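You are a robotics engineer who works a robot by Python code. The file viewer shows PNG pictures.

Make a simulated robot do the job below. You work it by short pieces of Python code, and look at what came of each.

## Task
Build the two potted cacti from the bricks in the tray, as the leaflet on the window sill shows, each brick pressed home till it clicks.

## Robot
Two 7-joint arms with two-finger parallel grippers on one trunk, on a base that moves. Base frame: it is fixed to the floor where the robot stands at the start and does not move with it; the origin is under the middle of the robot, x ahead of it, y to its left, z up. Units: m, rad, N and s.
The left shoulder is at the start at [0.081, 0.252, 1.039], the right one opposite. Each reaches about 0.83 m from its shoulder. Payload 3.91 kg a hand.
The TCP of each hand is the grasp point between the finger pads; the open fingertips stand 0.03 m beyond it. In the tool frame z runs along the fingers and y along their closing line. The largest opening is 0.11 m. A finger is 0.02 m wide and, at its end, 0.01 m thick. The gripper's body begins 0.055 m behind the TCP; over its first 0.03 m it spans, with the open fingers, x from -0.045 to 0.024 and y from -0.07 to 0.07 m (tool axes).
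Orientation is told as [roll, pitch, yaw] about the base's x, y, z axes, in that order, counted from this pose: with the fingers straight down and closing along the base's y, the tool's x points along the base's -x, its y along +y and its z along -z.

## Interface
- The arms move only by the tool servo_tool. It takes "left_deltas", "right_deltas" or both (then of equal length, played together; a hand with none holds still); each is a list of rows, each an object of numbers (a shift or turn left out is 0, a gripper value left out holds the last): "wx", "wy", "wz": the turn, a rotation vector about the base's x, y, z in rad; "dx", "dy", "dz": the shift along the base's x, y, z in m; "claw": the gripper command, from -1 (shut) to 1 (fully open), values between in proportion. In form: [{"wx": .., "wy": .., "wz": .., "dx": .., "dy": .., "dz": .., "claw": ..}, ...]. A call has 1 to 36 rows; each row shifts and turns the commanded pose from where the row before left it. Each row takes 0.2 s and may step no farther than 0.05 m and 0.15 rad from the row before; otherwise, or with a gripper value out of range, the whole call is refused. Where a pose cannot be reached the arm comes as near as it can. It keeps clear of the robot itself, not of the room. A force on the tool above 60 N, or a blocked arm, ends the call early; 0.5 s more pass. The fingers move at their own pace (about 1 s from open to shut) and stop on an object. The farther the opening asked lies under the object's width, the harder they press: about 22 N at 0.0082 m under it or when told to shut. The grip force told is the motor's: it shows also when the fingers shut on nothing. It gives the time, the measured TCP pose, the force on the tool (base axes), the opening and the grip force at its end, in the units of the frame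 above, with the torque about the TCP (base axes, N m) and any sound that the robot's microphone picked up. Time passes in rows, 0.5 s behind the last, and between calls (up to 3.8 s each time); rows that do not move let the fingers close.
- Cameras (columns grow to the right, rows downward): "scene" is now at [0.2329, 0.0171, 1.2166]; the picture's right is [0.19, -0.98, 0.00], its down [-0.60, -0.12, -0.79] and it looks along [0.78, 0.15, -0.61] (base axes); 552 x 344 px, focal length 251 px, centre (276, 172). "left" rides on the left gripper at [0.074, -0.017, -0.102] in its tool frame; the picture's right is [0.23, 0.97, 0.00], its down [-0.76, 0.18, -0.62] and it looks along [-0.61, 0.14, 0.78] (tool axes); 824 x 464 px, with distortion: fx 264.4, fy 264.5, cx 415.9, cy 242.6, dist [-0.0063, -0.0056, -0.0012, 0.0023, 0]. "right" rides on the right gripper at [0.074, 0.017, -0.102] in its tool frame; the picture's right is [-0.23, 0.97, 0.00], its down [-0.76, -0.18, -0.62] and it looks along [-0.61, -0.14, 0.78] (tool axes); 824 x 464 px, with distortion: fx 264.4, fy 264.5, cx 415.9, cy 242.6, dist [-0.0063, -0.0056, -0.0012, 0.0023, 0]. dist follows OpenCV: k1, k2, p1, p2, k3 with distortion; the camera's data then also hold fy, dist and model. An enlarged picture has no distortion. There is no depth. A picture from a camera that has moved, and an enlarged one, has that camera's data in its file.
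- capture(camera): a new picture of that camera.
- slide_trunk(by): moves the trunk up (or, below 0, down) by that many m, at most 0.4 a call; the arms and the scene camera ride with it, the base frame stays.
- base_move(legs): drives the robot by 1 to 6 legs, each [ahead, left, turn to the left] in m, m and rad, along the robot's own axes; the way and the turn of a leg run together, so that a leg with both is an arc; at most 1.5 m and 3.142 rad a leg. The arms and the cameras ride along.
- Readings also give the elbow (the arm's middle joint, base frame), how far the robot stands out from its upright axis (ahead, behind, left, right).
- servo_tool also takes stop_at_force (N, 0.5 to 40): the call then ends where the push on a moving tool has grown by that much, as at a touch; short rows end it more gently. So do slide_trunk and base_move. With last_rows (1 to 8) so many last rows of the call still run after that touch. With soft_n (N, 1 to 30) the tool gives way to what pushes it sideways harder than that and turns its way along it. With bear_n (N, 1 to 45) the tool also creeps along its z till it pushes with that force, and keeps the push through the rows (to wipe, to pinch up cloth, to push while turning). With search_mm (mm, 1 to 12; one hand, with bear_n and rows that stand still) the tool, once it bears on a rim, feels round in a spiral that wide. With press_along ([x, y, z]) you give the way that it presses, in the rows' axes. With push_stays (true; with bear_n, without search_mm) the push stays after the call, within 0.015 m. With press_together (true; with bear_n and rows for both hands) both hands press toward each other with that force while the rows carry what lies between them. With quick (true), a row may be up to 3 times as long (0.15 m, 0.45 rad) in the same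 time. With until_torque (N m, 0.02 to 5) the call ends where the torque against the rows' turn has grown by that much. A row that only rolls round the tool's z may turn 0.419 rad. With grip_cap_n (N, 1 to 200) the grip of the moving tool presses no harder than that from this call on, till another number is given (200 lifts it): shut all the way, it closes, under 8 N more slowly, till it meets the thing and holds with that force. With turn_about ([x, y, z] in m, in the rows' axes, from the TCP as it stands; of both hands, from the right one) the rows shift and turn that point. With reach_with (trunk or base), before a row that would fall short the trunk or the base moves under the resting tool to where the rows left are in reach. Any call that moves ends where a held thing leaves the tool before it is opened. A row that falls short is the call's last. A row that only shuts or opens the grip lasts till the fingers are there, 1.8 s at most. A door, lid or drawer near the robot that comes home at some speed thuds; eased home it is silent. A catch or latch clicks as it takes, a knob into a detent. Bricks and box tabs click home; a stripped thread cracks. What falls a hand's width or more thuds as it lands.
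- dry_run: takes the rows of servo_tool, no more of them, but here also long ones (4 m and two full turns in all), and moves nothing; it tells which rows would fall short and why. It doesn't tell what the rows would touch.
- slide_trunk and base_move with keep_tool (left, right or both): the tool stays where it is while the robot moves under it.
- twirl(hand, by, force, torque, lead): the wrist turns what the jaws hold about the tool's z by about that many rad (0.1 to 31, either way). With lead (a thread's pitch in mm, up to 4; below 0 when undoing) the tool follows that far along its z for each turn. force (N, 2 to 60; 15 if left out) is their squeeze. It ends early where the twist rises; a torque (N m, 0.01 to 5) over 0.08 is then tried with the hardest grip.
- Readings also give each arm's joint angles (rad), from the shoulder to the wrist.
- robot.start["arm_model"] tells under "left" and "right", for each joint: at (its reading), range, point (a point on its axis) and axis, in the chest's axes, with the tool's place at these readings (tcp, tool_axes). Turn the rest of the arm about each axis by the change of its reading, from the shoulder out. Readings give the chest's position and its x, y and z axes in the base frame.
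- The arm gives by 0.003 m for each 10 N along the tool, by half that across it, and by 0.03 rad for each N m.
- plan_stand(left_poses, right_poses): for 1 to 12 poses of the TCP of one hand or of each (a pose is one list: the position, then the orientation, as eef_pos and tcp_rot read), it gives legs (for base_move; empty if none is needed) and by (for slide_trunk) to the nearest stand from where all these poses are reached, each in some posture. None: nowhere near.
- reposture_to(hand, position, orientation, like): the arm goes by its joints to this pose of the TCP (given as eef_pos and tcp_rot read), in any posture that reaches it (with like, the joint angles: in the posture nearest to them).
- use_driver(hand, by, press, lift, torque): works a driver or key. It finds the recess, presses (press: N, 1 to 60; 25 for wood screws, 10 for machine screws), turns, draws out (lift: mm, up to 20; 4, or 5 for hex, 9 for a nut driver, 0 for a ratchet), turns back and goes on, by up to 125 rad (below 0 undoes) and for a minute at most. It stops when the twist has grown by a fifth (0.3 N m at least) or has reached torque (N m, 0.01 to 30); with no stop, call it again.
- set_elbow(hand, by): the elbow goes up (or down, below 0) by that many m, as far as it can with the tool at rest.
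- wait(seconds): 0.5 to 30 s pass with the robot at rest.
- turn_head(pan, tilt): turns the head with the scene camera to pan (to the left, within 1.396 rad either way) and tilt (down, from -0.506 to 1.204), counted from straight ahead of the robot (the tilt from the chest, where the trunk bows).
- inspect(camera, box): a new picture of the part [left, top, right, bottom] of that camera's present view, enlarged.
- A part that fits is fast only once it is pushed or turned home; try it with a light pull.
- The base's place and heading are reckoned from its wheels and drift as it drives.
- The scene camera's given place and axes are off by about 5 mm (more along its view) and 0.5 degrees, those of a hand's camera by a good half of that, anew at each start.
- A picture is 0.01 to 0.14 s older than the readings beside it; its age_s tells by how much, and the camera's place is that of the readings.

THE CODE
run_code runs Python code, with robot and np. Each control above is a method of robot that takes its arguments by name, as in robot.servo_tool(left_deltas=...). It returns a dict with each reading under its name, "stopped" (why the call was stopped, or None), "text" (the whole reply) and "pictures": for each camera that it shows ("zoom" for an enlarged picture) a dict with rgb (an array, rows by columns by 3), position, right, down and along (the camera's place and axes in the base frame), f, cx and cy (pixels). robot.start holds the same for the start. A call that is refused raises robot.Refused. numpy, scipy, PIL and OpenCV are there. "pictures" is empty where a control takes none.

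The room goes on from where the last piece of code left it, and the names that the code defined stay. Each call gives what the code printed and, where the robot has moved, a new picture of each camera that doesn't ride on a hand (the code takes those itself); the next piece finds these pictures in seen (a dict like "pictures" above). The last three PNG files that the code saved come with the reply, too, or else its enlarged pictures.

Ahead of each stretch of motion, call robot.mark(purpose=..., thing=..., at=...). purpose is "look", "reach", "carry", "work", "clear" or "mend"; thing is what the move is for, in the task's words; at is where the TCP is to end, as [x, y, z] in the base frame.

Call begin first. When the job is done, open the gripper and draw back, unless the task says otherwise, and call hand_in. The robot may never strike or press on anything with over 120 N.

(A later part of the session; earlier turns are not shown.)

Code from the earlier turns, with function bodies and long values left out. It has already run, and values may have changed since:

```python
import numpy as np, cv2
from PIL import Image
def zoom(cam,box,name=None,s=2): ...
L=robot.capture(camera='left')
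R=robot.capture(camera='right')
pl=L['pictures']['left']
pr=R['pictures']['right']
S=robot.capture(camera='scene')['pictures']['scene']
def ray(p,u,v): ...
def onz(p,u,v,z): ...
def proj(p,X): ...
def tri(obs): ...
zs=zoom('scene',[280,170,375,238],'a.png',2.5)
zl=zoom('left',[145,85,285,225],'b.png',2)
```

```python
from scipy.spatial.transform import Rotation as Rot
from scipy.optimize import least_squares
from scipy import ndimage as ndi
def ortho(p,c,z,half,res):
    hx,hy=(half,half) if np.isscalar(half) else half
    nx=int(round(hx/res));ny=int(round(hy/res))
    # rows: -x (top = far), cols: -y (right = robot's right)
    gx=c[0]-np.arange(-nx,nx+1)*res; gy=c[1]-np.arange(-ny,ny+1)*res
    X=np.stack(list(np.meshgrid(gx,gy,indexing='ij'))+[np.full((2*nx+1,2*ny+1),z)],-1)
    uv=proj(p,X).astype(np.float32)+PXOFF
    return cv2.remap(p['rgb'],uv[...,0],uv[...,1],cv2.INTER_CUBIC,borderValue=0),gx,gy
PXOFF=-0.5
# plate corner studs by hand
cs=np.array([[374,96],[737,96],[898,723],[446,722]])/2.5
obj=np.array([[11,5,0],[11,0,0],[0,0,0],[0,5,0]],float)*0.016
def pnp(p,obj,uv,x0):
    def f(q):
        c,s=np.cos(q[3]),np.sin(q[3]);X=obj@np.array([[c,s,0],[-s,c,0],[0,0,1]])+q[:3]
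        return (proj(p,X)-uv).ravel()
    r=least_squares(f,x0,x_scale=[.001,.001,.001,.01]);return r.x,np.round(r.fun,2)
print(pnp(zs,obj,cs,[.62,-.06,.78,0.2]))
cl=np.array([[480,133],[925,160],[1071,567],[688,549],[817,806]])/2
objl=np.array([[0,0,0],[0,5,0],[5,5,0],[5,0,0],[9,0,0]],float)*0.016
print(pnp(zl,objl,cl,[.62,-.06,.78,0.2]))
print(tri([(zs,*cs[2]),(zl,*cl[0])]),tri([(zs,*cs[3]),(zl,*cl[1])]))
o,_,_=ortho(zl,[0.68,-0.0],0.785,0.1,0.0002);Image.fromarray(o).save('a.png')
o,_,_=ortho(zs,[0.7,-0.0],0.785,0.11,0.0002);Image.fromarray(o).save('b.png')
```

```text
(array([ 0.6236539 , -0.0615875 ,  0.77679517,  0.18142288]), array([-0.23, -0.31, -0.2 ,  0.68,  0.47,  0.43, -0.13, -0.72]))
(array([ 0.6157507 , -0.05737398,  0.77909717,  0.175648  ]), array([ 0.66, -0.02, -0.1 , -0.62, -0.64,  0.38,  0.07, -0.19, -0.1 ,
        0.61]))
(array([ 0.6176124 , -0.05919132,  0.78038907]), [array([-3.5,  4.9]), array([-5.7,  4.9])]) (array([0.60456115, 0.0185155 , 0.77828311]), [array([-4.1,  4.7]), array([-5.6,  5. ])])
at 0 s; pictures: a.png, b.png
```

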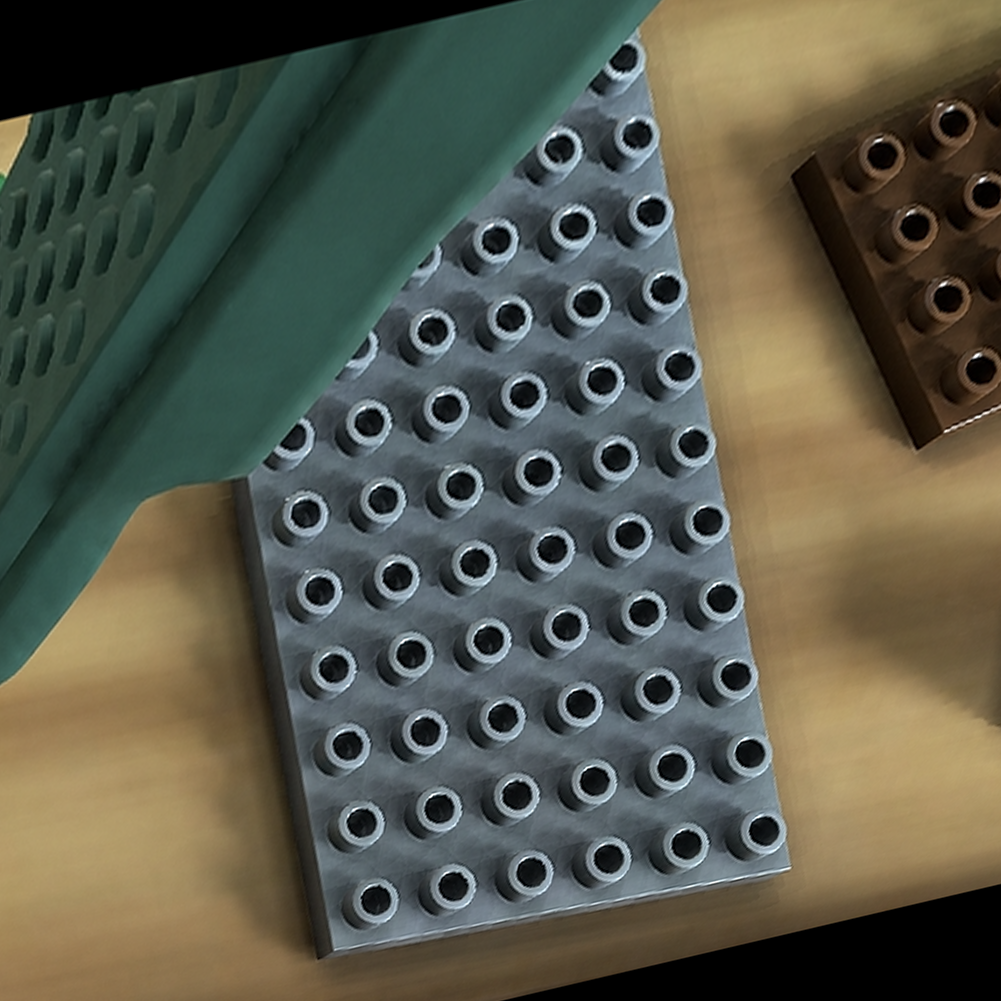

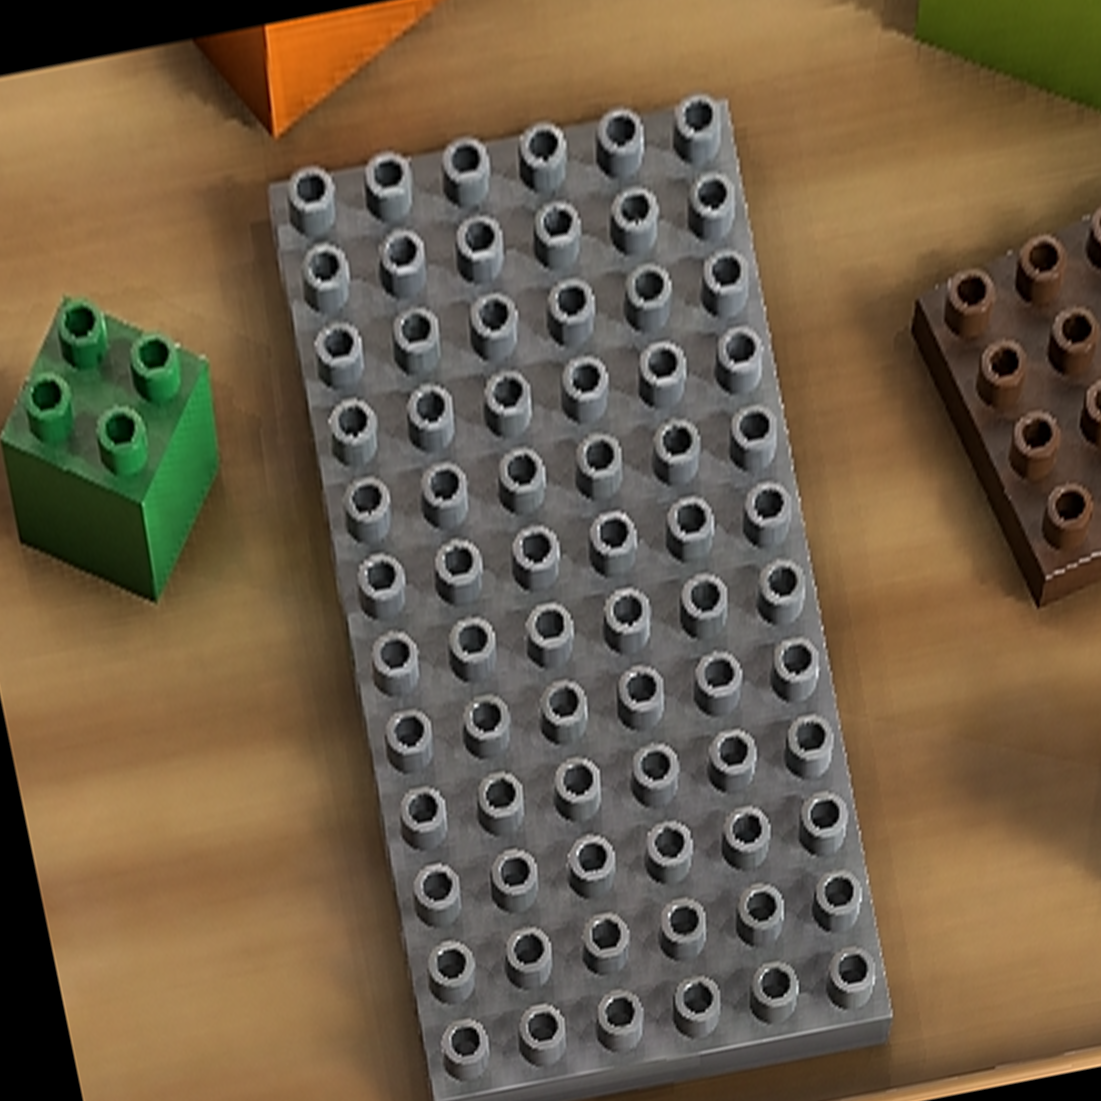

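```python
def mosaic(cam,boxes,c,z,half,res):
    acc=None;zs_=[]
    for b in boxes:
        p=zoom(cam,b); zs_.append(p)
    return zs_,mos(zs_,c,z,half,res)
def mos(ps,c,z,half,res):
    acc=None
    for p in ps:
        o,gx,gy=ortho(p,c,z,half,res)
        q=dict(p);m=np.zeros(p['rgb'].shape,np.uint8);m[3:-3,3:-3]=255;q['rgb']=m
        mm=ortho(q,c,z,half,res)[0][...,0]>250
        if acc is None: acc=np.zeros_like(o)
        acc[mm]=o[mm]
    return acc,gx,gy
def grid(img,gx,gy,step=0.05):
    img=img.copy();res=gx[0]-gx[1]
    for x in np.arange(np.ceil(gx[-1]/step)*step,gx[0],step):
        r=int(round((gx[0]-x)/res));cv2.line(img,(0,r),(img.shape[1],r),(0,255,255),1);cv2.putText(img,'%.2f'%x,(2,r-2),0,0.5,(255,255,255),1)
    for y in np.arange(np.ceil(gy[-1]/step)*step,gy[0],step):
        r=int(round((gy[0]-y)/res));cv2.line(img,(r,0),(r,img.shape[0]),(0,255,255),1);cv2.putText(img,'%.2f'%y,(r+2,12),0,0.5,(255,255,255),1)
    return img
boxes=[[x,y,x+92,y+57] for y in (145,195) for x in (110,195,280,365)]
S0,(m,gx,gy)=mosaic('scene',boxes,[0.70,0.12],0.791,(0.23,0.40),0.0005)
Image.fromarray(grid(m,gx,gy)).save('a.png')
boxes=[[x,y,x+137,y+77] for y in (70,140,210) for x in (0,130,260,390,450)]
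L0,(m,gx,gy)=mosaic('left',boxes,[0.70,0.12],0.791,(0.23,0.40),0.0005)
Image.fromarray(grid(m,gx,gy)).save('b.png')
```

```text
at 0 s; pictures: a.png, b.png
```

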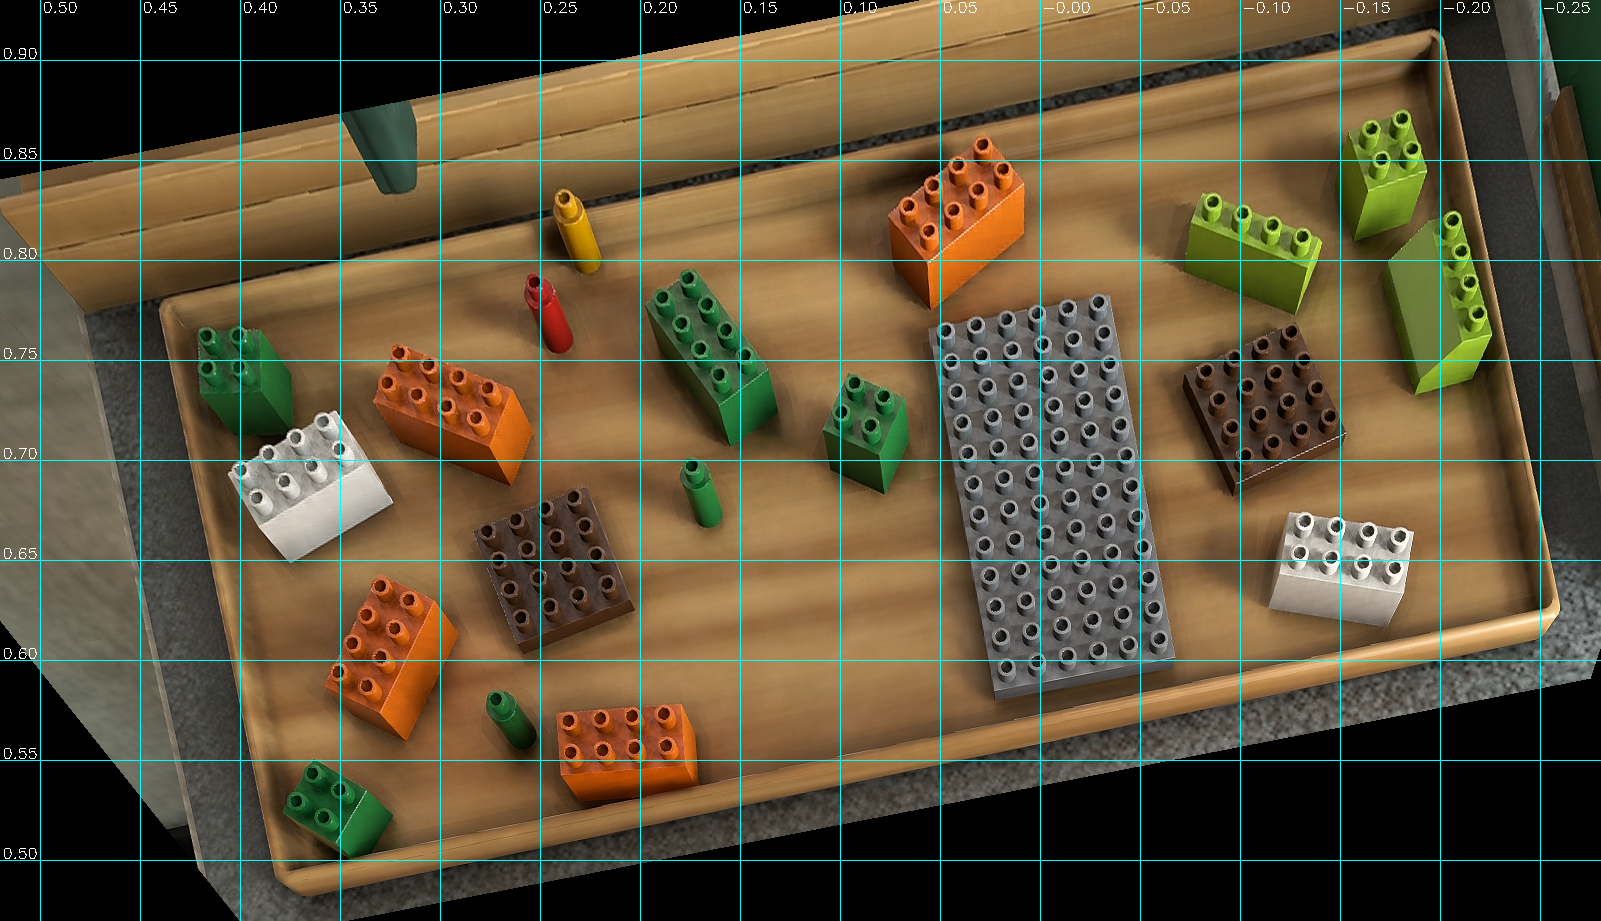

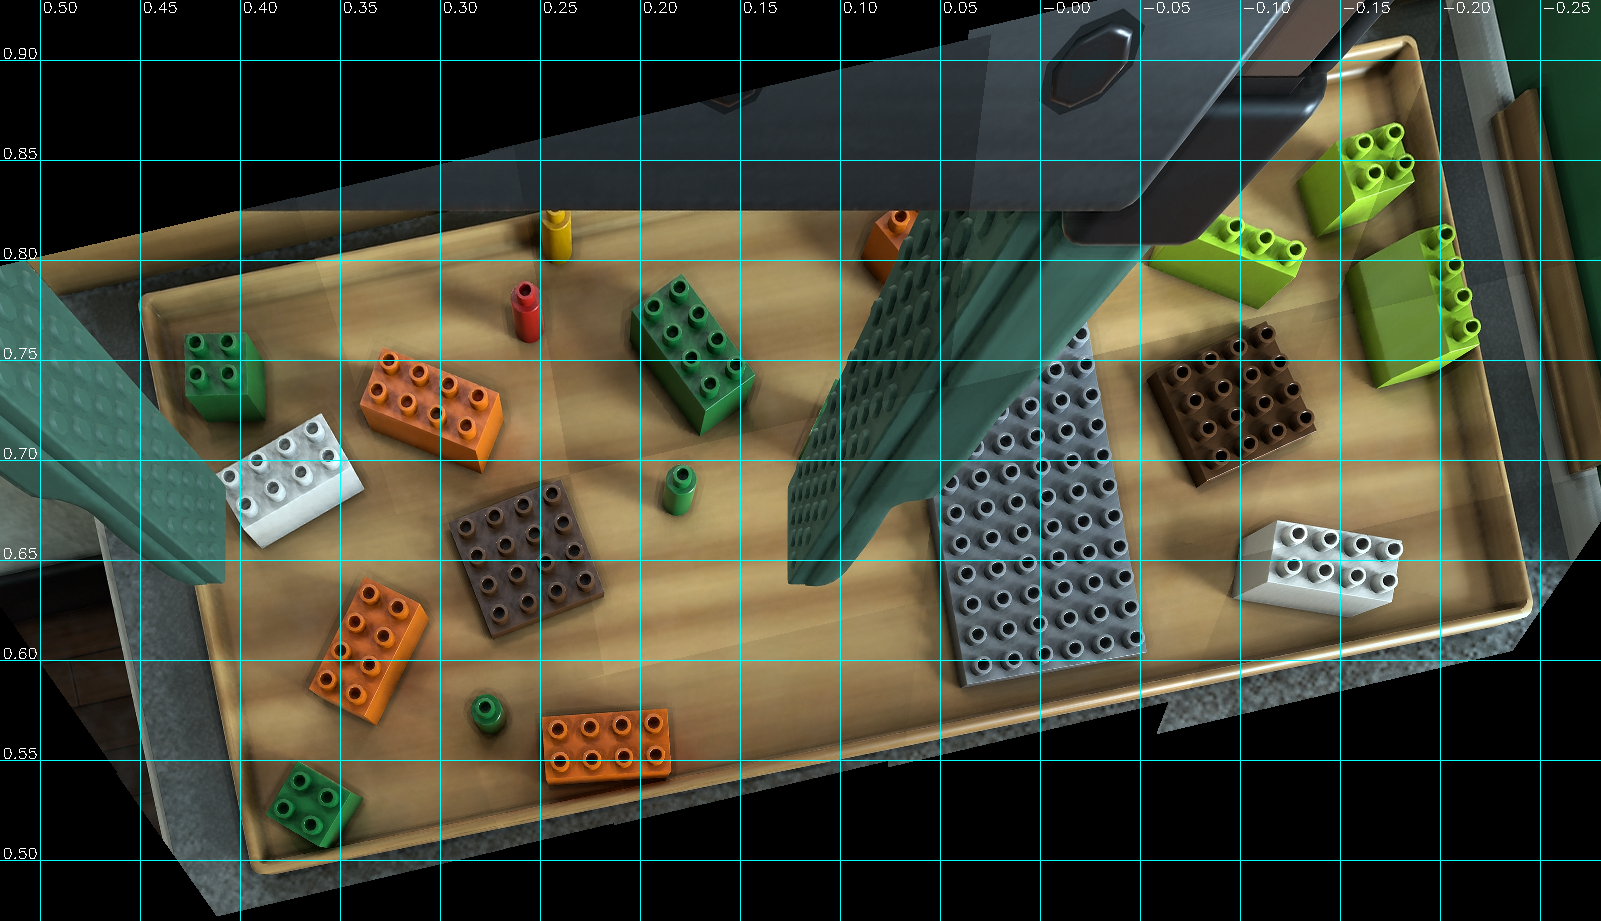

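```python
P=0.016
def Rz(a): c,s=np.cos(a),np.sin(a); return np.array([[c,-s,0],[s,c,0],[0,0,1.]])
def studs_local(kind):
    if kind=='slope': return np.array([[(i-1.5)*P,P/2,0] for i in range(4)])  # studs on +y side
    n,m={'2x4':(4,2),'2x2':(2,2),'4x4':(4,4),'1x1':(1,1),'base':(12,6)}[kind]
    return np.array([[(i-(n-1)/2)*P,(j-(m-1)/2)*P,0] for i in range(n) for j in range(m)])
def patch(p,X,ax,ay,half,res):
    n=int(round(half/res));g=np.arange(-n,n+1)*res
    G=X+g[:,None,None]*ax+g[None,:,None]*ay
    uv=proj(p,G).astype(np.float32)+PXOFF
    return cv2.remap(p['rgb'],uv[...,0],uv[...,1],cv2.INTER_LINEAR,borderValue=0),g,uv
RIN=0.00295;ROUT=0.0047
def find_stud(p,X,search=0.003,ax=np.array([1.,0,0]),ay=np.array([0,1.,0]),res=0.0001,need=0.0):
    # ring-edge score in the plane of the stud top; returns 3D point in that plane, pixel, score
    if (X-p['position'])@p['along']<0.02: return None
    h,w=p['rgb'].shape[:2]
    c=proj(p,X)
    if not(0<c[0]<w and 0<c[1]<h): return None
    o,g,uv=patch(p,X,ax,ay,search+0.0042,res)
    I=np.log(o.astype(np.float32).max(2)*0.5+o.astype(np.float32).mean(2)*0.5+15)
    I=cv2.GaussianBlur(I,(0,0),1.0)
    n=int(round(search/res));N=len(g)//2
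    K=32;sc=[]
    ii,jj=np.meshgrid(np.arange(-n,n+1)+N,np.arange(-n,n+1)+N,indexing='ij')
    ii=ii.astype(np.float32);jj=jj.astype(np.float32)
    for a in np.arange(K)*2*np.pi/K:
        d=0
        for r_,s_ in((RIN+0.00035,1),(RIN-0.00035,-1)):
            d=d+s_*cv2.remap(I,jj+np.float32(r_/res*np.sin(a)),ii+np.float32(r_/res*np.cos(a)),cv2.INTER_LINEAR)
        sc.append(d)
    sc=np.array(sc);sc=np.sign(sc)*np.sqrt(np.abs(sc)+0.01)-np.sign(sc)*0.1
    S_=cv2.GaussianBlur(sc.mean(0),(0,0),1.0)
    i,j=np.unravel_index(S_.argmax(),S_.shape)
    if i in(0,2*n) or j in(0,2*n): return None
    di=0.5*(S_[i-1,j]-S_[i+1,j])/(S_[i-1,j]-2*S_[i,j]+S_[i+1,j]-1e-9);dj=0.5*(S_[i,j-1]-S_[i,j+1])/(S_[i,j-1]-2*S_[i,j]+S_[i,j+1]-1e-9)
    Y=X+(i+di-n)*res*ax+(j+dj-n)*res*ay
    rim=proj(p,Y+0.0036*np.array([ax,-ax,ay,-ay]))
    if rim.min()<1 or rim[:,0].max()>w-1 or rim[:,1].max()>h-1: return None
    frac=(sc[:,i,j]>0.08).mean()
    return Y,proj(p,Y),float(S_[i,j]),float(frac)
def px2xy(u,v): return np.array([0.93-v*0.0005,0.52-u*0.0005])
# two end studs of each piece read from the scene mosaic (plane z=.791)
init={'O1':('2x4',(568,721),(666,746)),'O2':('2x4',(338,672),(409,599)),'O3':('2x4',(400,352),(476,419)),'O4':('2x4',(908,206),(1003,169)),
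'W1':('2x4',(241,470),(339,450)),'W2':('2x4',(1305,521),(1394,568)),'G8':('2x4',(663,297),(745,355)),
'Ga':('2x2',(312,773),(323,818)),'Gb':('2x2',(206,335),(240,368)),'Gc':('2x2',(854,382),(870,425)),'Li':('2x2',(1370,128),(1412,148)),
'B1':('4x4',(487,531),(607,583)),'B2':('4x4',(1205,371),(1329,417)),'S1':('slope',(1212,202),(1302,236)),'S2':('slope',(1452,219),(1477,313)),
'Rg1':('1x1',(496,699),None),'Rg2':('1x1',(692,466),None),'Rr':('1x1',(534,282),None),'Ry':('1x1',(564,198),None),'base':('base',(946,330),(1159,639))}
ZS={'2x4':0.7897,'2x2':0.7897,'1x1':0.7897,'slope':0.7897,'4x4':0.777,'base':0.777}
cam=S['position']
def lift(xy,z): X=np.array([xy[0],xy[1],0.791]);return cam+(X-cam)*(z-cam[2])/(0.791-cam[2])
pose={};kind={}
for k,(kd,a,b) in init.items():
    kind[k]=kd;A=lift(px2xy(*a),ZS[kd]);sl=studs_local(kd)
    if b is None: pose[k]=np.r_[A,0];continue
    B=lift(px2xy(*b),ZS[kd]);best=None
    cands=[(sl[0],sl[-1])] if kd=='slope' else [(sl[0],sl[-1]),(sl[0]*[1,-1,1],sl[-1]*[1,-1,1])]
    for l0,l1 in cands:
        yaw=np.arctan2(*(B-A)[[1,0]])-np.arctan2(*(l1-l0)[[1,0]]);c=(A+B)/2-Rz(yaw)@(l0+l1)/2
        sc=0
        for X in (sl@Rz(yaw).T+c)[:16]:
            sc+=max([0]+[f[2] for f in (find_stud(p,X,0.0015) for p in S0) if f])
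        if best is None or sc>best[0]:best=(sc,np.r_[c,yaw])
    pose[k]=best[1]
def world_studs(k,q=None):
    q=pose[k] if q is None else q
    return studs_local(kind[k])@Rz(q[3]).T+q[:3]
def detect(ps,k,q=None,search=0.003,smin=0.25,fmin=0.8):
    out=[]
    for i,X in enumerate(world_studs(k,q)):
        for p in ps:
            f=find_stud(p,X,search)
            if f and f[2]>smin and f[3]>=fmin: out.append((p,i,f[1],f[0],f[2]))
    return out
DS={}
for k in pose:
    d=detect(S0,k,search=0.002);DS[k]=d
    sl=studs_local(kind[k])
    if kind[k]!='1x1':
        def f(q): return np.concatenate([proj(p,Rz(q[3])@sl[i]+q[:3])-uv for p,i,uv,_,_ in d])
        r=least_squares(f,pose[k],x_scale=[.001,.001,.001,.01],loss='soft_l1');print(k,len(d),np.round(pose[k],4),np.round(r.x,4),np.round(r.fun.std(),2))
    else: print(k,len(d),pose[k])
```

```text
O1 8 [ 0.5643  0.2121  0.7897 -1.4988] [ 0.5648  0.2123  0.7895 -1.4979] 0.06
O2 10 [ 0.6134  0.3342  0.7897 -0.4498] [ 0.6135  0.3345  0.7896 -0.4543] 0.11
O3 8 [ 0.7388  0.3019  0.7897 -1.9716] [ 0.7399  0.3029  0.789  -1.9462] 0.08
O4 8 [ 0.8381  0.0423  0.7897 -0.8776] [ 0.8357  0.0424  0.7916 -0.8817] 0.09
W1 8 [ 0.7014  0.3761  0.7897 -1.0477] [ 0.7023  0.3767  0.7892 -1.0393] 0.13
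W2 8 [ 0.659  -0.1553  0.7897 -1.7349] [ 0.6568 -0.1542  0.7922 -1.7298] 0.07
G8 8 [ 0.7686  0.1685  0.7897 -2.5082] [ 0.7682  0.1688  0.79   -2.5081] 0.09
Ga 4 [ 0.5332  0.3623  0.7897 -3.6872] [ 0.5338  0.3627  0.7893 -3.6752] 0.1
Gb 4 [ 0.7558  0.4097  0.7897 -3.1267] [ 0.7572  0.411   0.7888 -3.1177] 0.13
Gc 5 [ 0.7298  0.0892  0.7897 -3.5708] [ 0.7276  0.089   0.7915 -3.5669] 0.05
Li 4 [ 0.8629 -0.1761  0.7897 -2.8006] [ 0.8579 -0.1747  0.793  -2.8201] 0.09
B1 20 [ 0.6653  0.254   0.777  -2.7651] [ 0.6654  0.2543  0.777  -2.7681] 0.1
B2 26 [ 0.7495 -0.1178  0.777  -2.7114] [ 0.7475 -0.1175  0.7791 -2.7103] 0.1
S1 5 [ 0.8148 -0.1061  0.7897 -1.932 ] [ 0.8134 -0.1057  0.7909 -1.9422] 0.04
S2 4 [ 0.7967 -0.2052  0.7897 -2.8817] [ 0.7949 -0.2047  0.791  -2.8756] 0.09
Rg1 1 [0.58156175 0.27277859 0.7897     0.        ]
Rg2 1 [0.6984176  0.17447925 0.7897     0.        ]
Rr 1 [0.79069861 0.25372056 0.7897     0.        ]
Ry 1 [0.8328269  0.23867474 0.7897     0.        ]
base 78 [ 0.7027 -0.007   0.777  -2.9647] [ 0.7013 -0.0066  0.7785 -2.9615] 0.15
at 0 s; pictures: none, as the robot has not moved
```

```python
zt=0.762
for nm,(u,v) in dict(fl=(273/3,800/3),fr=(1400/3,772/3),mid=(800/3,786/3)).items(): print(nm,onz(S,u,v,zt))
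pr0=pr
for nm,a,b in [('leg/shelf',(495/3,910/3),(1445/2,135/2))]: print(nm,tri([(S,*a),(pr,*b)]))
def P6(x,y,z,yaw): return [x,y,z,0,0,yaw]
zg=0.805
lp=[P6(0.533,0.362,zg,0.2),P6(0.757,0.41,zg,0.0),P6(0.833,0.239,zg,0.2),P6(0.838,0.042,zg,0.69),P6(0.75,0.0,0.95,0.18),P6(0.75,0.0,zg,0.18+1.57),P6(0.65,-0.02,zg,0.18+1.57),P6(0.564,0.212,zg,0.07)]
rp=[P6(0.86,-0.176,zg,0.33),P6(0.795,-0.205,zg,-1.31),P6(0.813,-0.106,zg,-0.37),P6(0.657,-0.154,zg,-0.16),P6(0.65,-0.02,zg,0.18-1.57),P6(0.65,-0.02,0.92,0.18)]
for a in (dict(left_poses=lp),dict(right_poses=rp),dict(left_poses=lp,right_poses=rp)):
    try: print(robot.plan_stand(**a)['text'])
    except Exception as e: print(e)
```

```text
fl [0.4381033  0.43264311 0.762     ]
fr [ 0.60441602 -0.31061642  0.762     ]
mid [0.51517823 0.09132418 0.762     ]
leg/shelf (array([0.48841669, 0.37201929, 0.52214495]), [array([-0.1,  0.6]), array([0.1, 0.7])])
legs: [[0.3, -0.15, 0.0]]
by: 0.1
legs: [[0.3, 0.0, 0.0]]
by: 0.0
legs: [[0.3, -0.15, 0.0], [0.0, 0.0, 0.262]]
by: -0.1
at 0 s; pictures: scene
```

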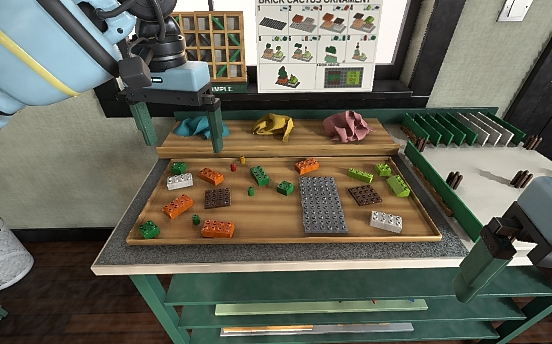

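```python
zf=zoom('scene',[115,85,235,160],'a.png',2.5)
zf2=zoom('scene',[440,205,552,310],'b.png',2.5)
zf3=zoom('left',[200,140,620,320],'c.png',2)
```

```text
at 0 s; pictures: a.png, b.png, c.png
```

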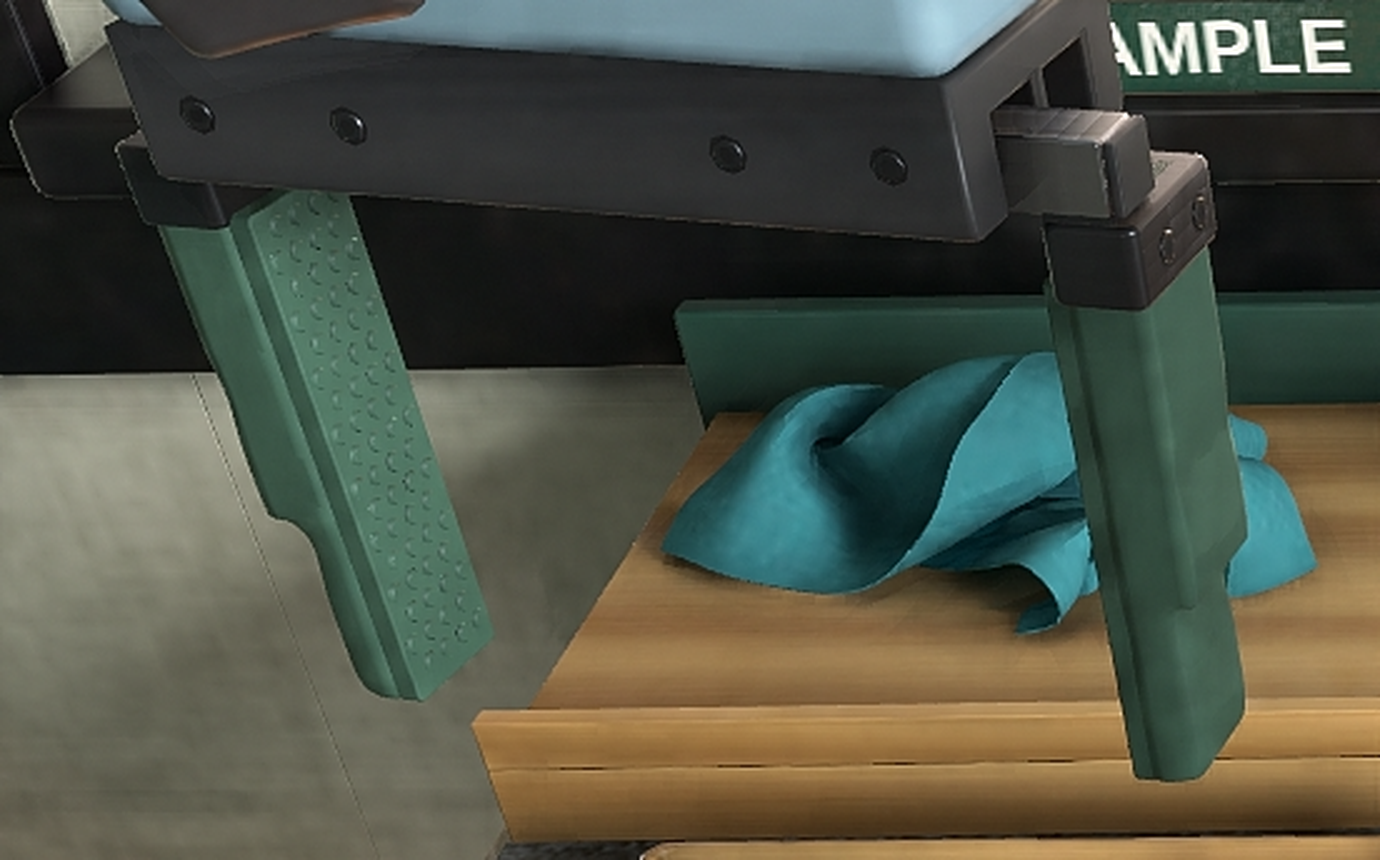

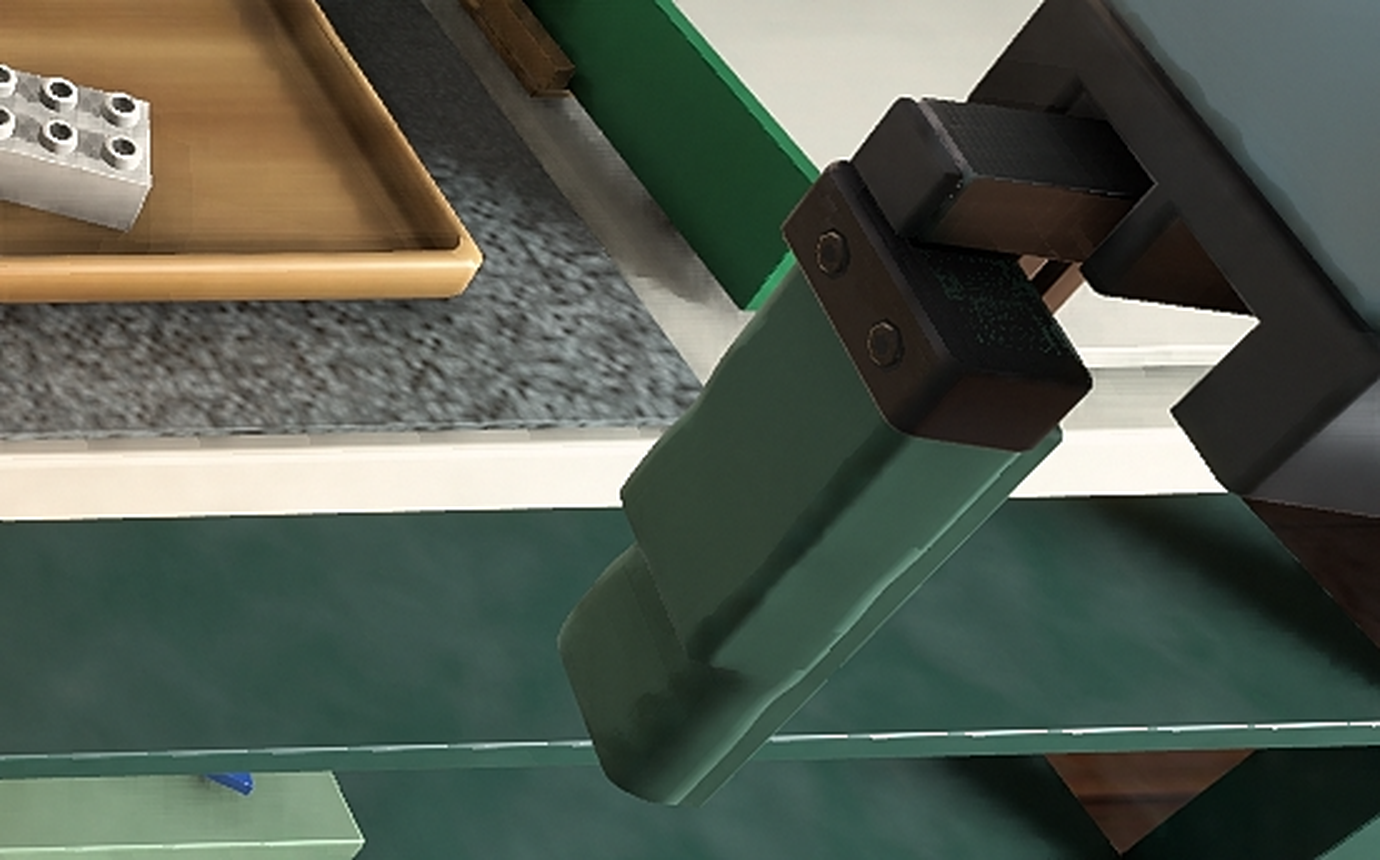

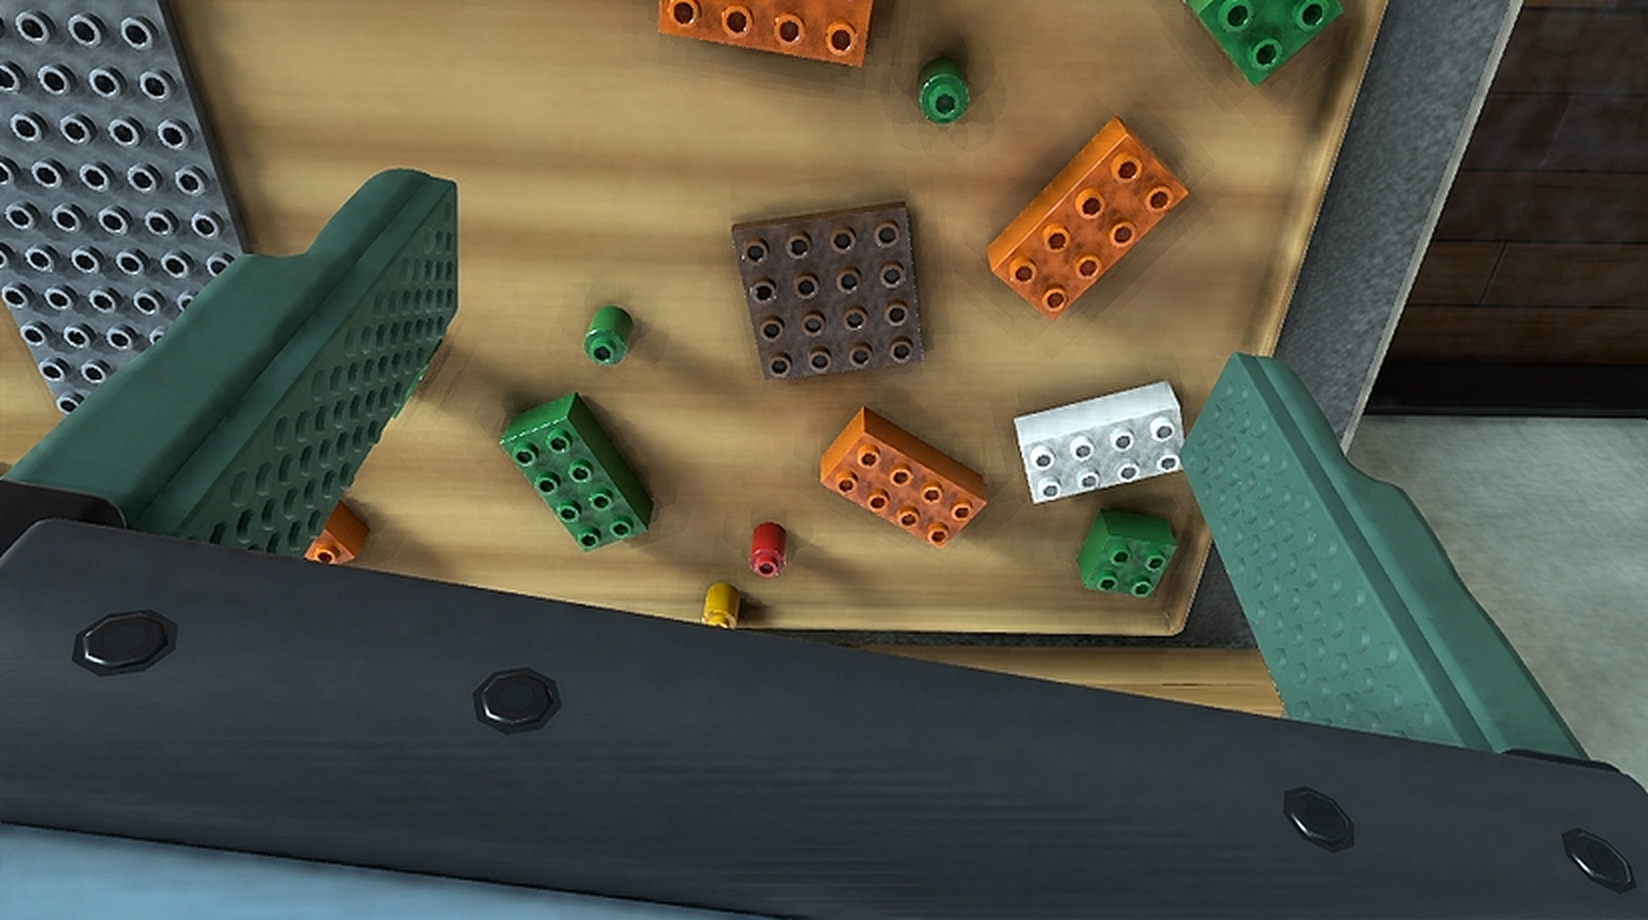

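```python
AM=robot.start['arm_model']
R0=np.diag([-1.,1,-1])
def toolR(rpy): return Rot.from_euler('xyz',rpy).as_matrix()@R0
def fk(h,q):
    m=AM[h];R=np.eye(3);t=np.zeros(3);pts=[];axs=[]
    for i in range(7):
        a=np.array(m['axis'][i]);a/=np.linalg.norm(a);p=np.array(m['point'][i])
        pts.append(R@p+t);axs.append(R@a)
        Ri=Rot.from_rotvec(a*(q[i]-m['at'][i])).as_matrix()
        t=t+R@(p-Ri@p);R=R@Ri
    return R@np.array(m['tcp'])+t,R@np.array(m['tool_axes']).T,np.array(pts),np.array(axs)
CH=(np.array(robot.start['chest position']),np.array(robot.start['chest axes']).T)
for h in('left','right'):
    p_,R_,_,_=fk(h,robot.start[h+'_joint angles']);print(CH[0]+CH[1]@p_,np.round(CH[1]@R_,2).tolist())
def ik(h,X,yaw,stand=(0,0,0),q0=None,ch=None):
    ch=ch or CH
    Xl=Rz(-stand[2])@(np.array(X)-[stand[0],stand[1],0]);Rl=Rz(yaw-stand[2])@R0
    Xc=ch[1].T@(Xl-ch[0]);Rc=ch[1].T@Rl
    rg=np.array(AM[h]['range']);mid=rg.mean(1);hw=(rg[:,1]-rg[:,0])/2
    if q0 is None:
        q0=np.array([1.7,0.6,-1.0,1.4,-1.0,1.6,-1.6]);q0[6]+=(yaw-stand[2])*(1 if h=='left' else -1)
    q0=np.clip(q0,rg[:,0]+1e-3,rg[:,1]-1e-3)
    def f(q):
        p,R,_,_=fk(h,q);return np.r_[(p-Xc)*100,Rot.from_matrix(R@Rc.T).as_rotvec()*30,0.1*((q-mid)/hw)**5]
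    r=least_squares(f,q0,bounds=(rg[:,0],rg[:,1]),max_nfev=60)
    return r.x,np.linalg.norm(r.fun[:3])/100,np.min(np.minimum(r.x-rg[:,0],rg[:,1]-r.x))
st=(0.21,-0.01,0.15)
tests=[('left',(0.533,0.362,.805),-0.53),('left',(0.757,0.41,.805),0.0),('left',(0.833,0.239,.805),0.2),('left',(0.833,0.239,.88),0.2),('left',(0.838,0.042,.805),0.69),('left',(0.75,0.0,.96),0.18),('left',(0.75,0.0,.82),1.75),('left',(0.75,0.0,.82),-1.39),('left',(0.65,-0.02,.82),1.75),('left',(0.65,-0.02,.82),-1.39),('left',(0.61,0.33,.805),-0.45),('left',(0.61,0.33,.805),1.12),
('right',(0.86,-0.176,.805),0.33),('right',(0.795,-0.205,.805),-1.31),('right',(0.795,-0.205,.805),1.83),('right',(0.838,0.042,.805),0.69),('right',(0.65,-0.02,.82),-1.39),('right',(0.65,-0.02,.82),1.75),('right',(0.65,-0.02,.9),0.18),('right',(0.657,-0.154,.805),-0.16)]
for h,X,yw in tests:
    q,e,m=ik(h,X,yw,st);print(h,X,yw,np.round(q,2),round(e,4),round(m,2))
```

```text
[0.55631978 0.24217657 1.02462746] [[-1.0, -0.0, -0.0], [-0.0, 1.0, 0.0], [0.0, 0.0, -1.0]]
[ 0.38585275 -0.19271144  1.0024556 ] [[-1.0, -0.0, 0.0], [-0.0, 1.0, -0.0], [-0.0, -0.0, -1.0]]
left (0.533, 0.362, 0.805) -0.53 [ 2.11  1.32 -1.69  2.34 -1.69  1.47 -2.79] 0.0 0.18
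left (0.757, 0.41, 0.805) 0.0 [ 2.14  0.81 -1.69  1.38 -1.56  1.45 -2.72] 0.0 0.28
left (0.833, 0.239, 0.805) 0.2 [ 2.15  0.33 -1.71  1.05 -1.51  1.44 -2.37] 0.0 0.56
left (0.833, 0.239, 0.88) 0.2 [ 2.29  0.33 -1.74  1.06 -1.4   1.53 -2.38] 0.0 0.48
left (0.838, 0.042, 0.805) 0.69 [ 2.11 -0.17 -1.66  0.67 -1.54  1.48 -1.76] 0.0 0.23
left (0.75, 0.0, 0.96) 0.18 [ 2.46 -0.05 -1.68  1.16 -1.24  1.58 -1.92] 0.0 0.35
left (0.75, 0.0, 0.82) 1.75 [ 2.19 -0.04 -1.71  1.22 -1.49  1.45 -0.29] 0.0 0.37
left (0.75, 0.0, 0.82) -1.39 [ 2.29  0.02 -1.83  1.55 -1.57  1.3  -3.  ] 0.046 0.0
left (0.65, -0.02, 0.82) 1.75 [ 2.22  0.02 -1.72  1.63 -1.52  1.42  0.06] 0.0 0.42
left (0.65, -0.02, 0.82) -1.39 [ 2.19  0.03 -1.7   1.68 -1.57  1.44 -3.  ] 0.0091 0.0
left (0.61, 0.33, 0.805) -0.45 [ 2.17  1.06 -1.73  2.1  -1.64  1.44 -2.69] 0.0 0.31
left (0.61, 0.33, 0.805) 1.12 [ 2.14  1.06 -1.69  2.1  -1.65  1.46 -1.12] 0.0 0.41
right (0.86, -0.176, 0.805) 0.33 [ 2.15  0.65 -1.7   1.33 -1.55  1.44 -2.64] 0.0 0.36
right (0.795, -0.205, 0.805) -1.31 [ 2.16  0.85 -1.7   1.68 -1.59  1.44 -0.85] 0.0 0.57
right (0.795, -0.205, 0.805) 1.83 [ 2.69  0.55 -2.57  2.12 -1.94  0.81 -3.  ] 0.0847 0.0
right (0.838, 0.042, 0.805) 0.69 [ 2.13  0.11 -1.69  1.01 -1.53  1.46 -2.79] 0.0 0.21
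right (0.65, -0.02, 0.82) -1.39 [ 2.23  0.47 -1.74  2.   -1.57  1.42 -0.08] 0.0 0.51
right (0.65, -0.02, 0.82) 1.75 [ 2.42  0.4  -1.95  2.1  -1.57  1.23 -3.  ] 0.0233 0.0
right (0.65, -0.02, 0.9) 0.18 [ 2.39  0.48 -1.67  1.99 -1.38  1.5  -1.67] 0.0 0.51
right (0.657, -0.154, 0.805) -0.16 [ 2.16  0.9  -1.73  2.19 -1.66  1.45 -1.53] 0.0 0.32
at 0 s; pictures: none, as the robot has not moved
```

```python
# S1: high side faces the robot -> flip its local frame
q=pose['S1'].copy();c=q[:3]+Rz(q[3])@np.array([0,P,0]);pose['S1']=np.r_[c,q[3]+np.pi]
ST=dict(robot.start)
def cur(h): return np.array(ST[h+'_eef_pos'],float),toolR(ST[h+'_tcp_rot'])
def yaw_of(R): M=R@R0; return np.arctan2(M[1,0],M[0,0])
def dry(h,pts,st):
    p,R=cur(h);y=yaw_of(R);rows=[]
    for X,yw in pts:
        Xl=Rz(-st[2])@(np.array(X)-[st[0],st[1],0]);yl=yw-st[2]
        d=Xl-p;rows.append(dict(dx=d[0],dy=d[1],dz=d[2],wz=yl-y));p=Xl;y=yl
    return robot.dry_run(**{h+'_deltas':rows})['text']
st=(0.20,-0.015,0.15)
print(dry('left',[((0.61,0.33,.87),1.12),((0.61,0.33,.805),1.12),((0.61,0.33,.87),1.12),((0.74,0.02,.87),1.75),((0.74,0.02,.81),1.75),((0.74,0.02,.87),1.75),((0.70,0.376,.87),.53),((0.70,0.376,.805),.53),((0.70,0.376,.87),.53),((0.655,0.0,.87),1.75),((0.655,0.0,.81),1.75)],st))
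print(dry('left',[((0.74,0.30,.87),-.38),((0.74,0.30,.805),-.38),((0.74,0.30,.87),-.38),((0.76,0.0,.87),.18),((0.75,0.0,.98),.18),((0.533,0.362,.88),1.04),((0.533,0.362,.805),1.04),((0.533,0.362,.88),1.04),((0.833,0.239,.88),.18),((0.833,0.239,.805),.18)],st))
print(dry('right',[((0.657,-0.154,.805),-0.16),((0.657,-0.154,.87),-0.16),((0.66,-0.03,.87),-1.39),((0.66,-0.03,.81),-1.39),((0.66,-0.03,.87),-1.39),((0.836,0.042,.87),-0.88),((0.836,0.042,.805),-0.88),((0.836,0.042,.87),-0.88),((0.75,-0.015,.82),.18),((0.86,-0.176,.88),0.33),((0.86,-0.176,.805),0.33),((0.795,-0.205,.805),-1.31)],st))
```

```text
every row is in reach
every row is in reach
every row is in reach
at 0 s; pictures: scene
```

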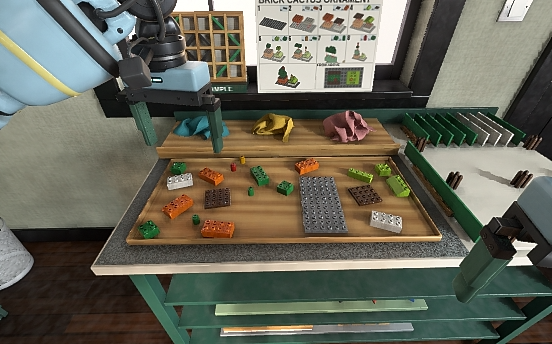

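```python
R0pics=[zoom('right',b) for b in ([687,150,824,227],[660,195,797,272],[687,215,824,292])]
def upd(r):
    for k,v in r.items():
        if k not in('pictures','text'): ST[k]=v
    return r
robot.mark(purpose='reach',thing='the bricks in the tray',at=[0.714,0.308,1.024])
r=upd(robot.base_move(legs=[[0.198,-0.030,0.15]]));print(r['text'])
robot.mark(purpose='look',thing='the bricks in the tray',at=list(r['left_eef_pos']))
r=upd(robot.turn_head(pan=0.05,tilt=1.0));print(r['text'])
```

```text
clock: 1.9
left_eef_pos: [0.7106, 0.3096, 1.0232]
left_tcp_rot: [0.001, 0.001, 0.154]
left_contact_force: [-0.9, -0.2, 0.0]
left_ft_torque: [0.01, 0.03, -0.03]
left_width: 0.1098
left_grasp_force: 0.1
left_joint angles: [2.274, 0.668, -1.208, 1.506, -1.499, 2.011, -2.269]
left_elbow: [0.4845, 0.4724, 1.08]
right_eef_pos: [0.61, -0.1456, 1.0019]
right_tcp_rot: [0.0, 0.0, 0.154]
right_contact_force: [0.1, 0.3, -0.1]
right_ft_torque: [-0.01, -0.01, 0.02]
right_width: 0.1099
right_grasp_force: 0.1
right_joint angles: [2.15, 0.761, -1.021, 2.189, -1.239, 2.011, -1.642]
right_elbow: [0.6041, -0.4211, 1.0528]
trunk travel left (down, up): [-0.3, 0.214]
robot x, y, heading: [0.1986, -0.0143, 0.155]
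stands out: [0.61, 0.315, 0.514, 0.539]
chest position: [0.2611, -0.0048, 1.0487]
chest axes: [[0.8226, 0.1282, -0.5539], [-0.1539, 0.9881, 0.0], [0.5473, 0.0852, 0.8326]]
head pan, tilt: [0.192, 0.656]
clock: 3.2
left_eef_pos: [0.7107, 0.3096, 1.0235]
left_tcp_rot: [0.001, 0.001, 0.154]
left_contact_force: [0.1, 0.4, 0.0]
left_ft_torque: [0.02, -0.01, -0.05]
left_width: 0.1098
left_grasp_force: 0.1
left_joint angles: [2.274, 0.667, -1.208, 1.506, -1.499, 2.011, -2.269]
left_elbow: [0.4831, 0.4675, 1.0821]
right_eef_pos: [0.6101, -0.1457, 1.0021]
right_tcp_rot: [0.0, 0.0, 0.154]
right_contact_force: [0.3, -0.1, -0.3]
right_ft_torque: [-0.01, 0.01, 0.01]
right_width: 0.1099
right_grasp_force: 0.0
right_joint angles: [2.15, 0.761, -1.021, 2.189, -1.239, 2.011, -1.642]
right_elbow: [0.6052, -0.4207, 1.0524]
trunk travel left (down, up): [-0.3, 0.214]
robot x, y, heading: [0.199, -0.0143, 0.155]
stands out: [0.61, 0.316, 0.514, 0.539]
chest position: [0.2611, -0.0049, 1.0487]
chest axes: [[0.8229, 0.1283, -0.5536], [-0.154, 0.9881, 0.0], [0.547, 0.0853, 0.8328]]
head pan, tilt: [0.049, 0.998]
at 3 s; pictures: scene, 050_zoom.png, 051_zoom.png, 052_zoom.png
```

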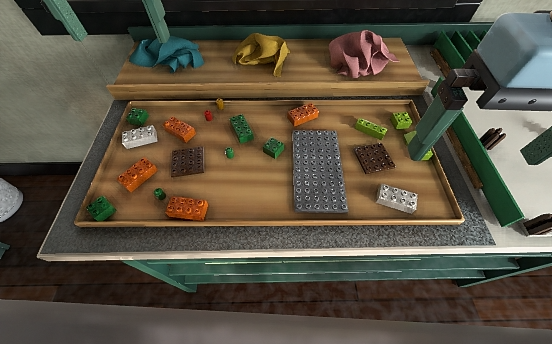

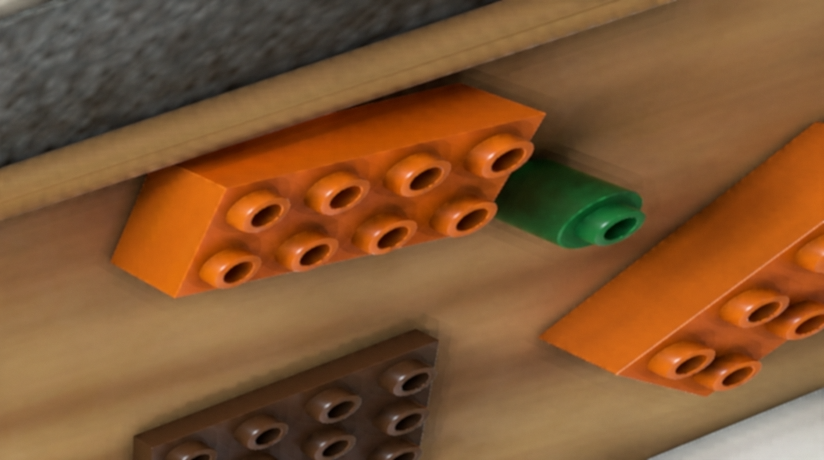

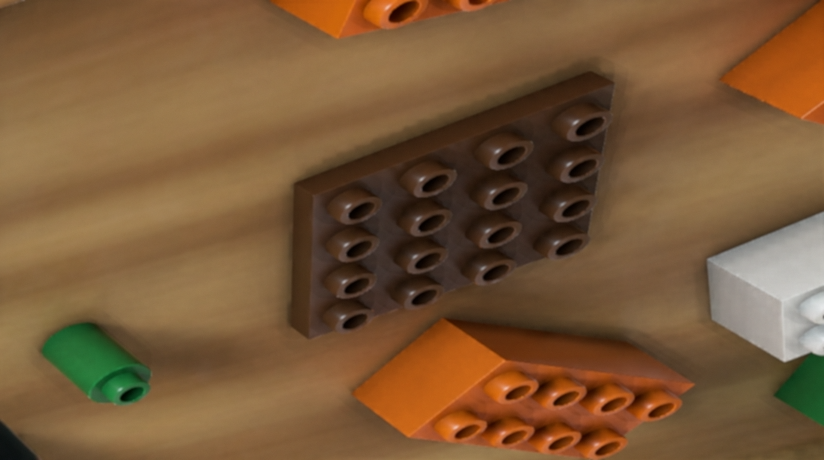

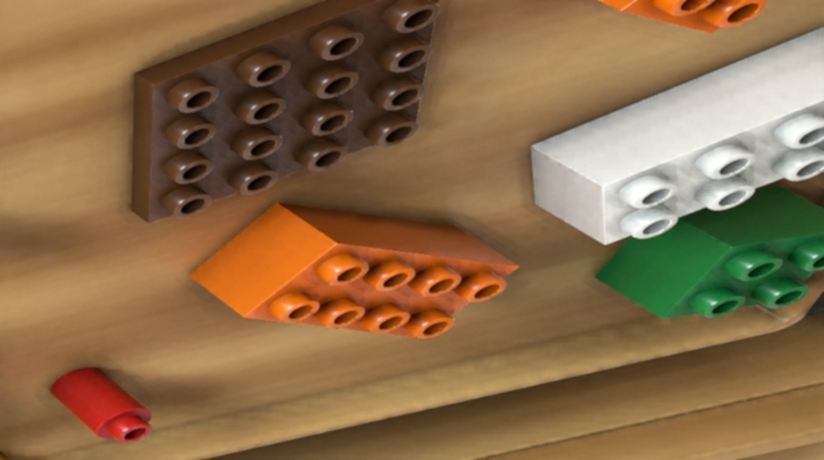

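```python
def tiles(cam,x0,y0,x1,y1,w=None):
    W,H=(552,344) if cam=='scene' else (824,464)
    w=w or W/6; h=w*H/W
    nx=max(1,int(np.ceil((x1-x0-w*0.12)/(w*0.88))));ny=max(1,int(np.ceil((y1-y0-h*0.15)/(h*0.85))))
    xs=np.linspace(x0,x1-w,nx) if nx>1 else [(x0+x1-w)/2]; ys=np.linspace(y0,y1-h,ny) if ny>1 else [(y0+y1-h)/2]
    out=[]
    for y in ys:
        for x in xs:
            x=min(max(x,0),W-w);y_=min(max(y,0),H-h)
            out.append(zoom(cam,[int(x),int(y_),int(x+w),int(y_+h)]))
    return out
S1p=tiles('scene',80,90,440,228)
l1=robot.capture(camera='left')['pictures']['left'];r1=robot.capture(camera='right')['pictures']['right']
Image.fromarray(np.vstack([l1['rgb'],r1['rgb']])).save('a.png')
print(len(S1p),S1p[0]['f'])
m,gx,gy=mos(S1p,[0.70,0.12],0.791,(0.23,0.40),0.0005)
Image.fromarray(grid(m,gx,gy)).save('b.png')
```

```text
15 1505.3
at 3 s; pictures: a.png, b.png
```

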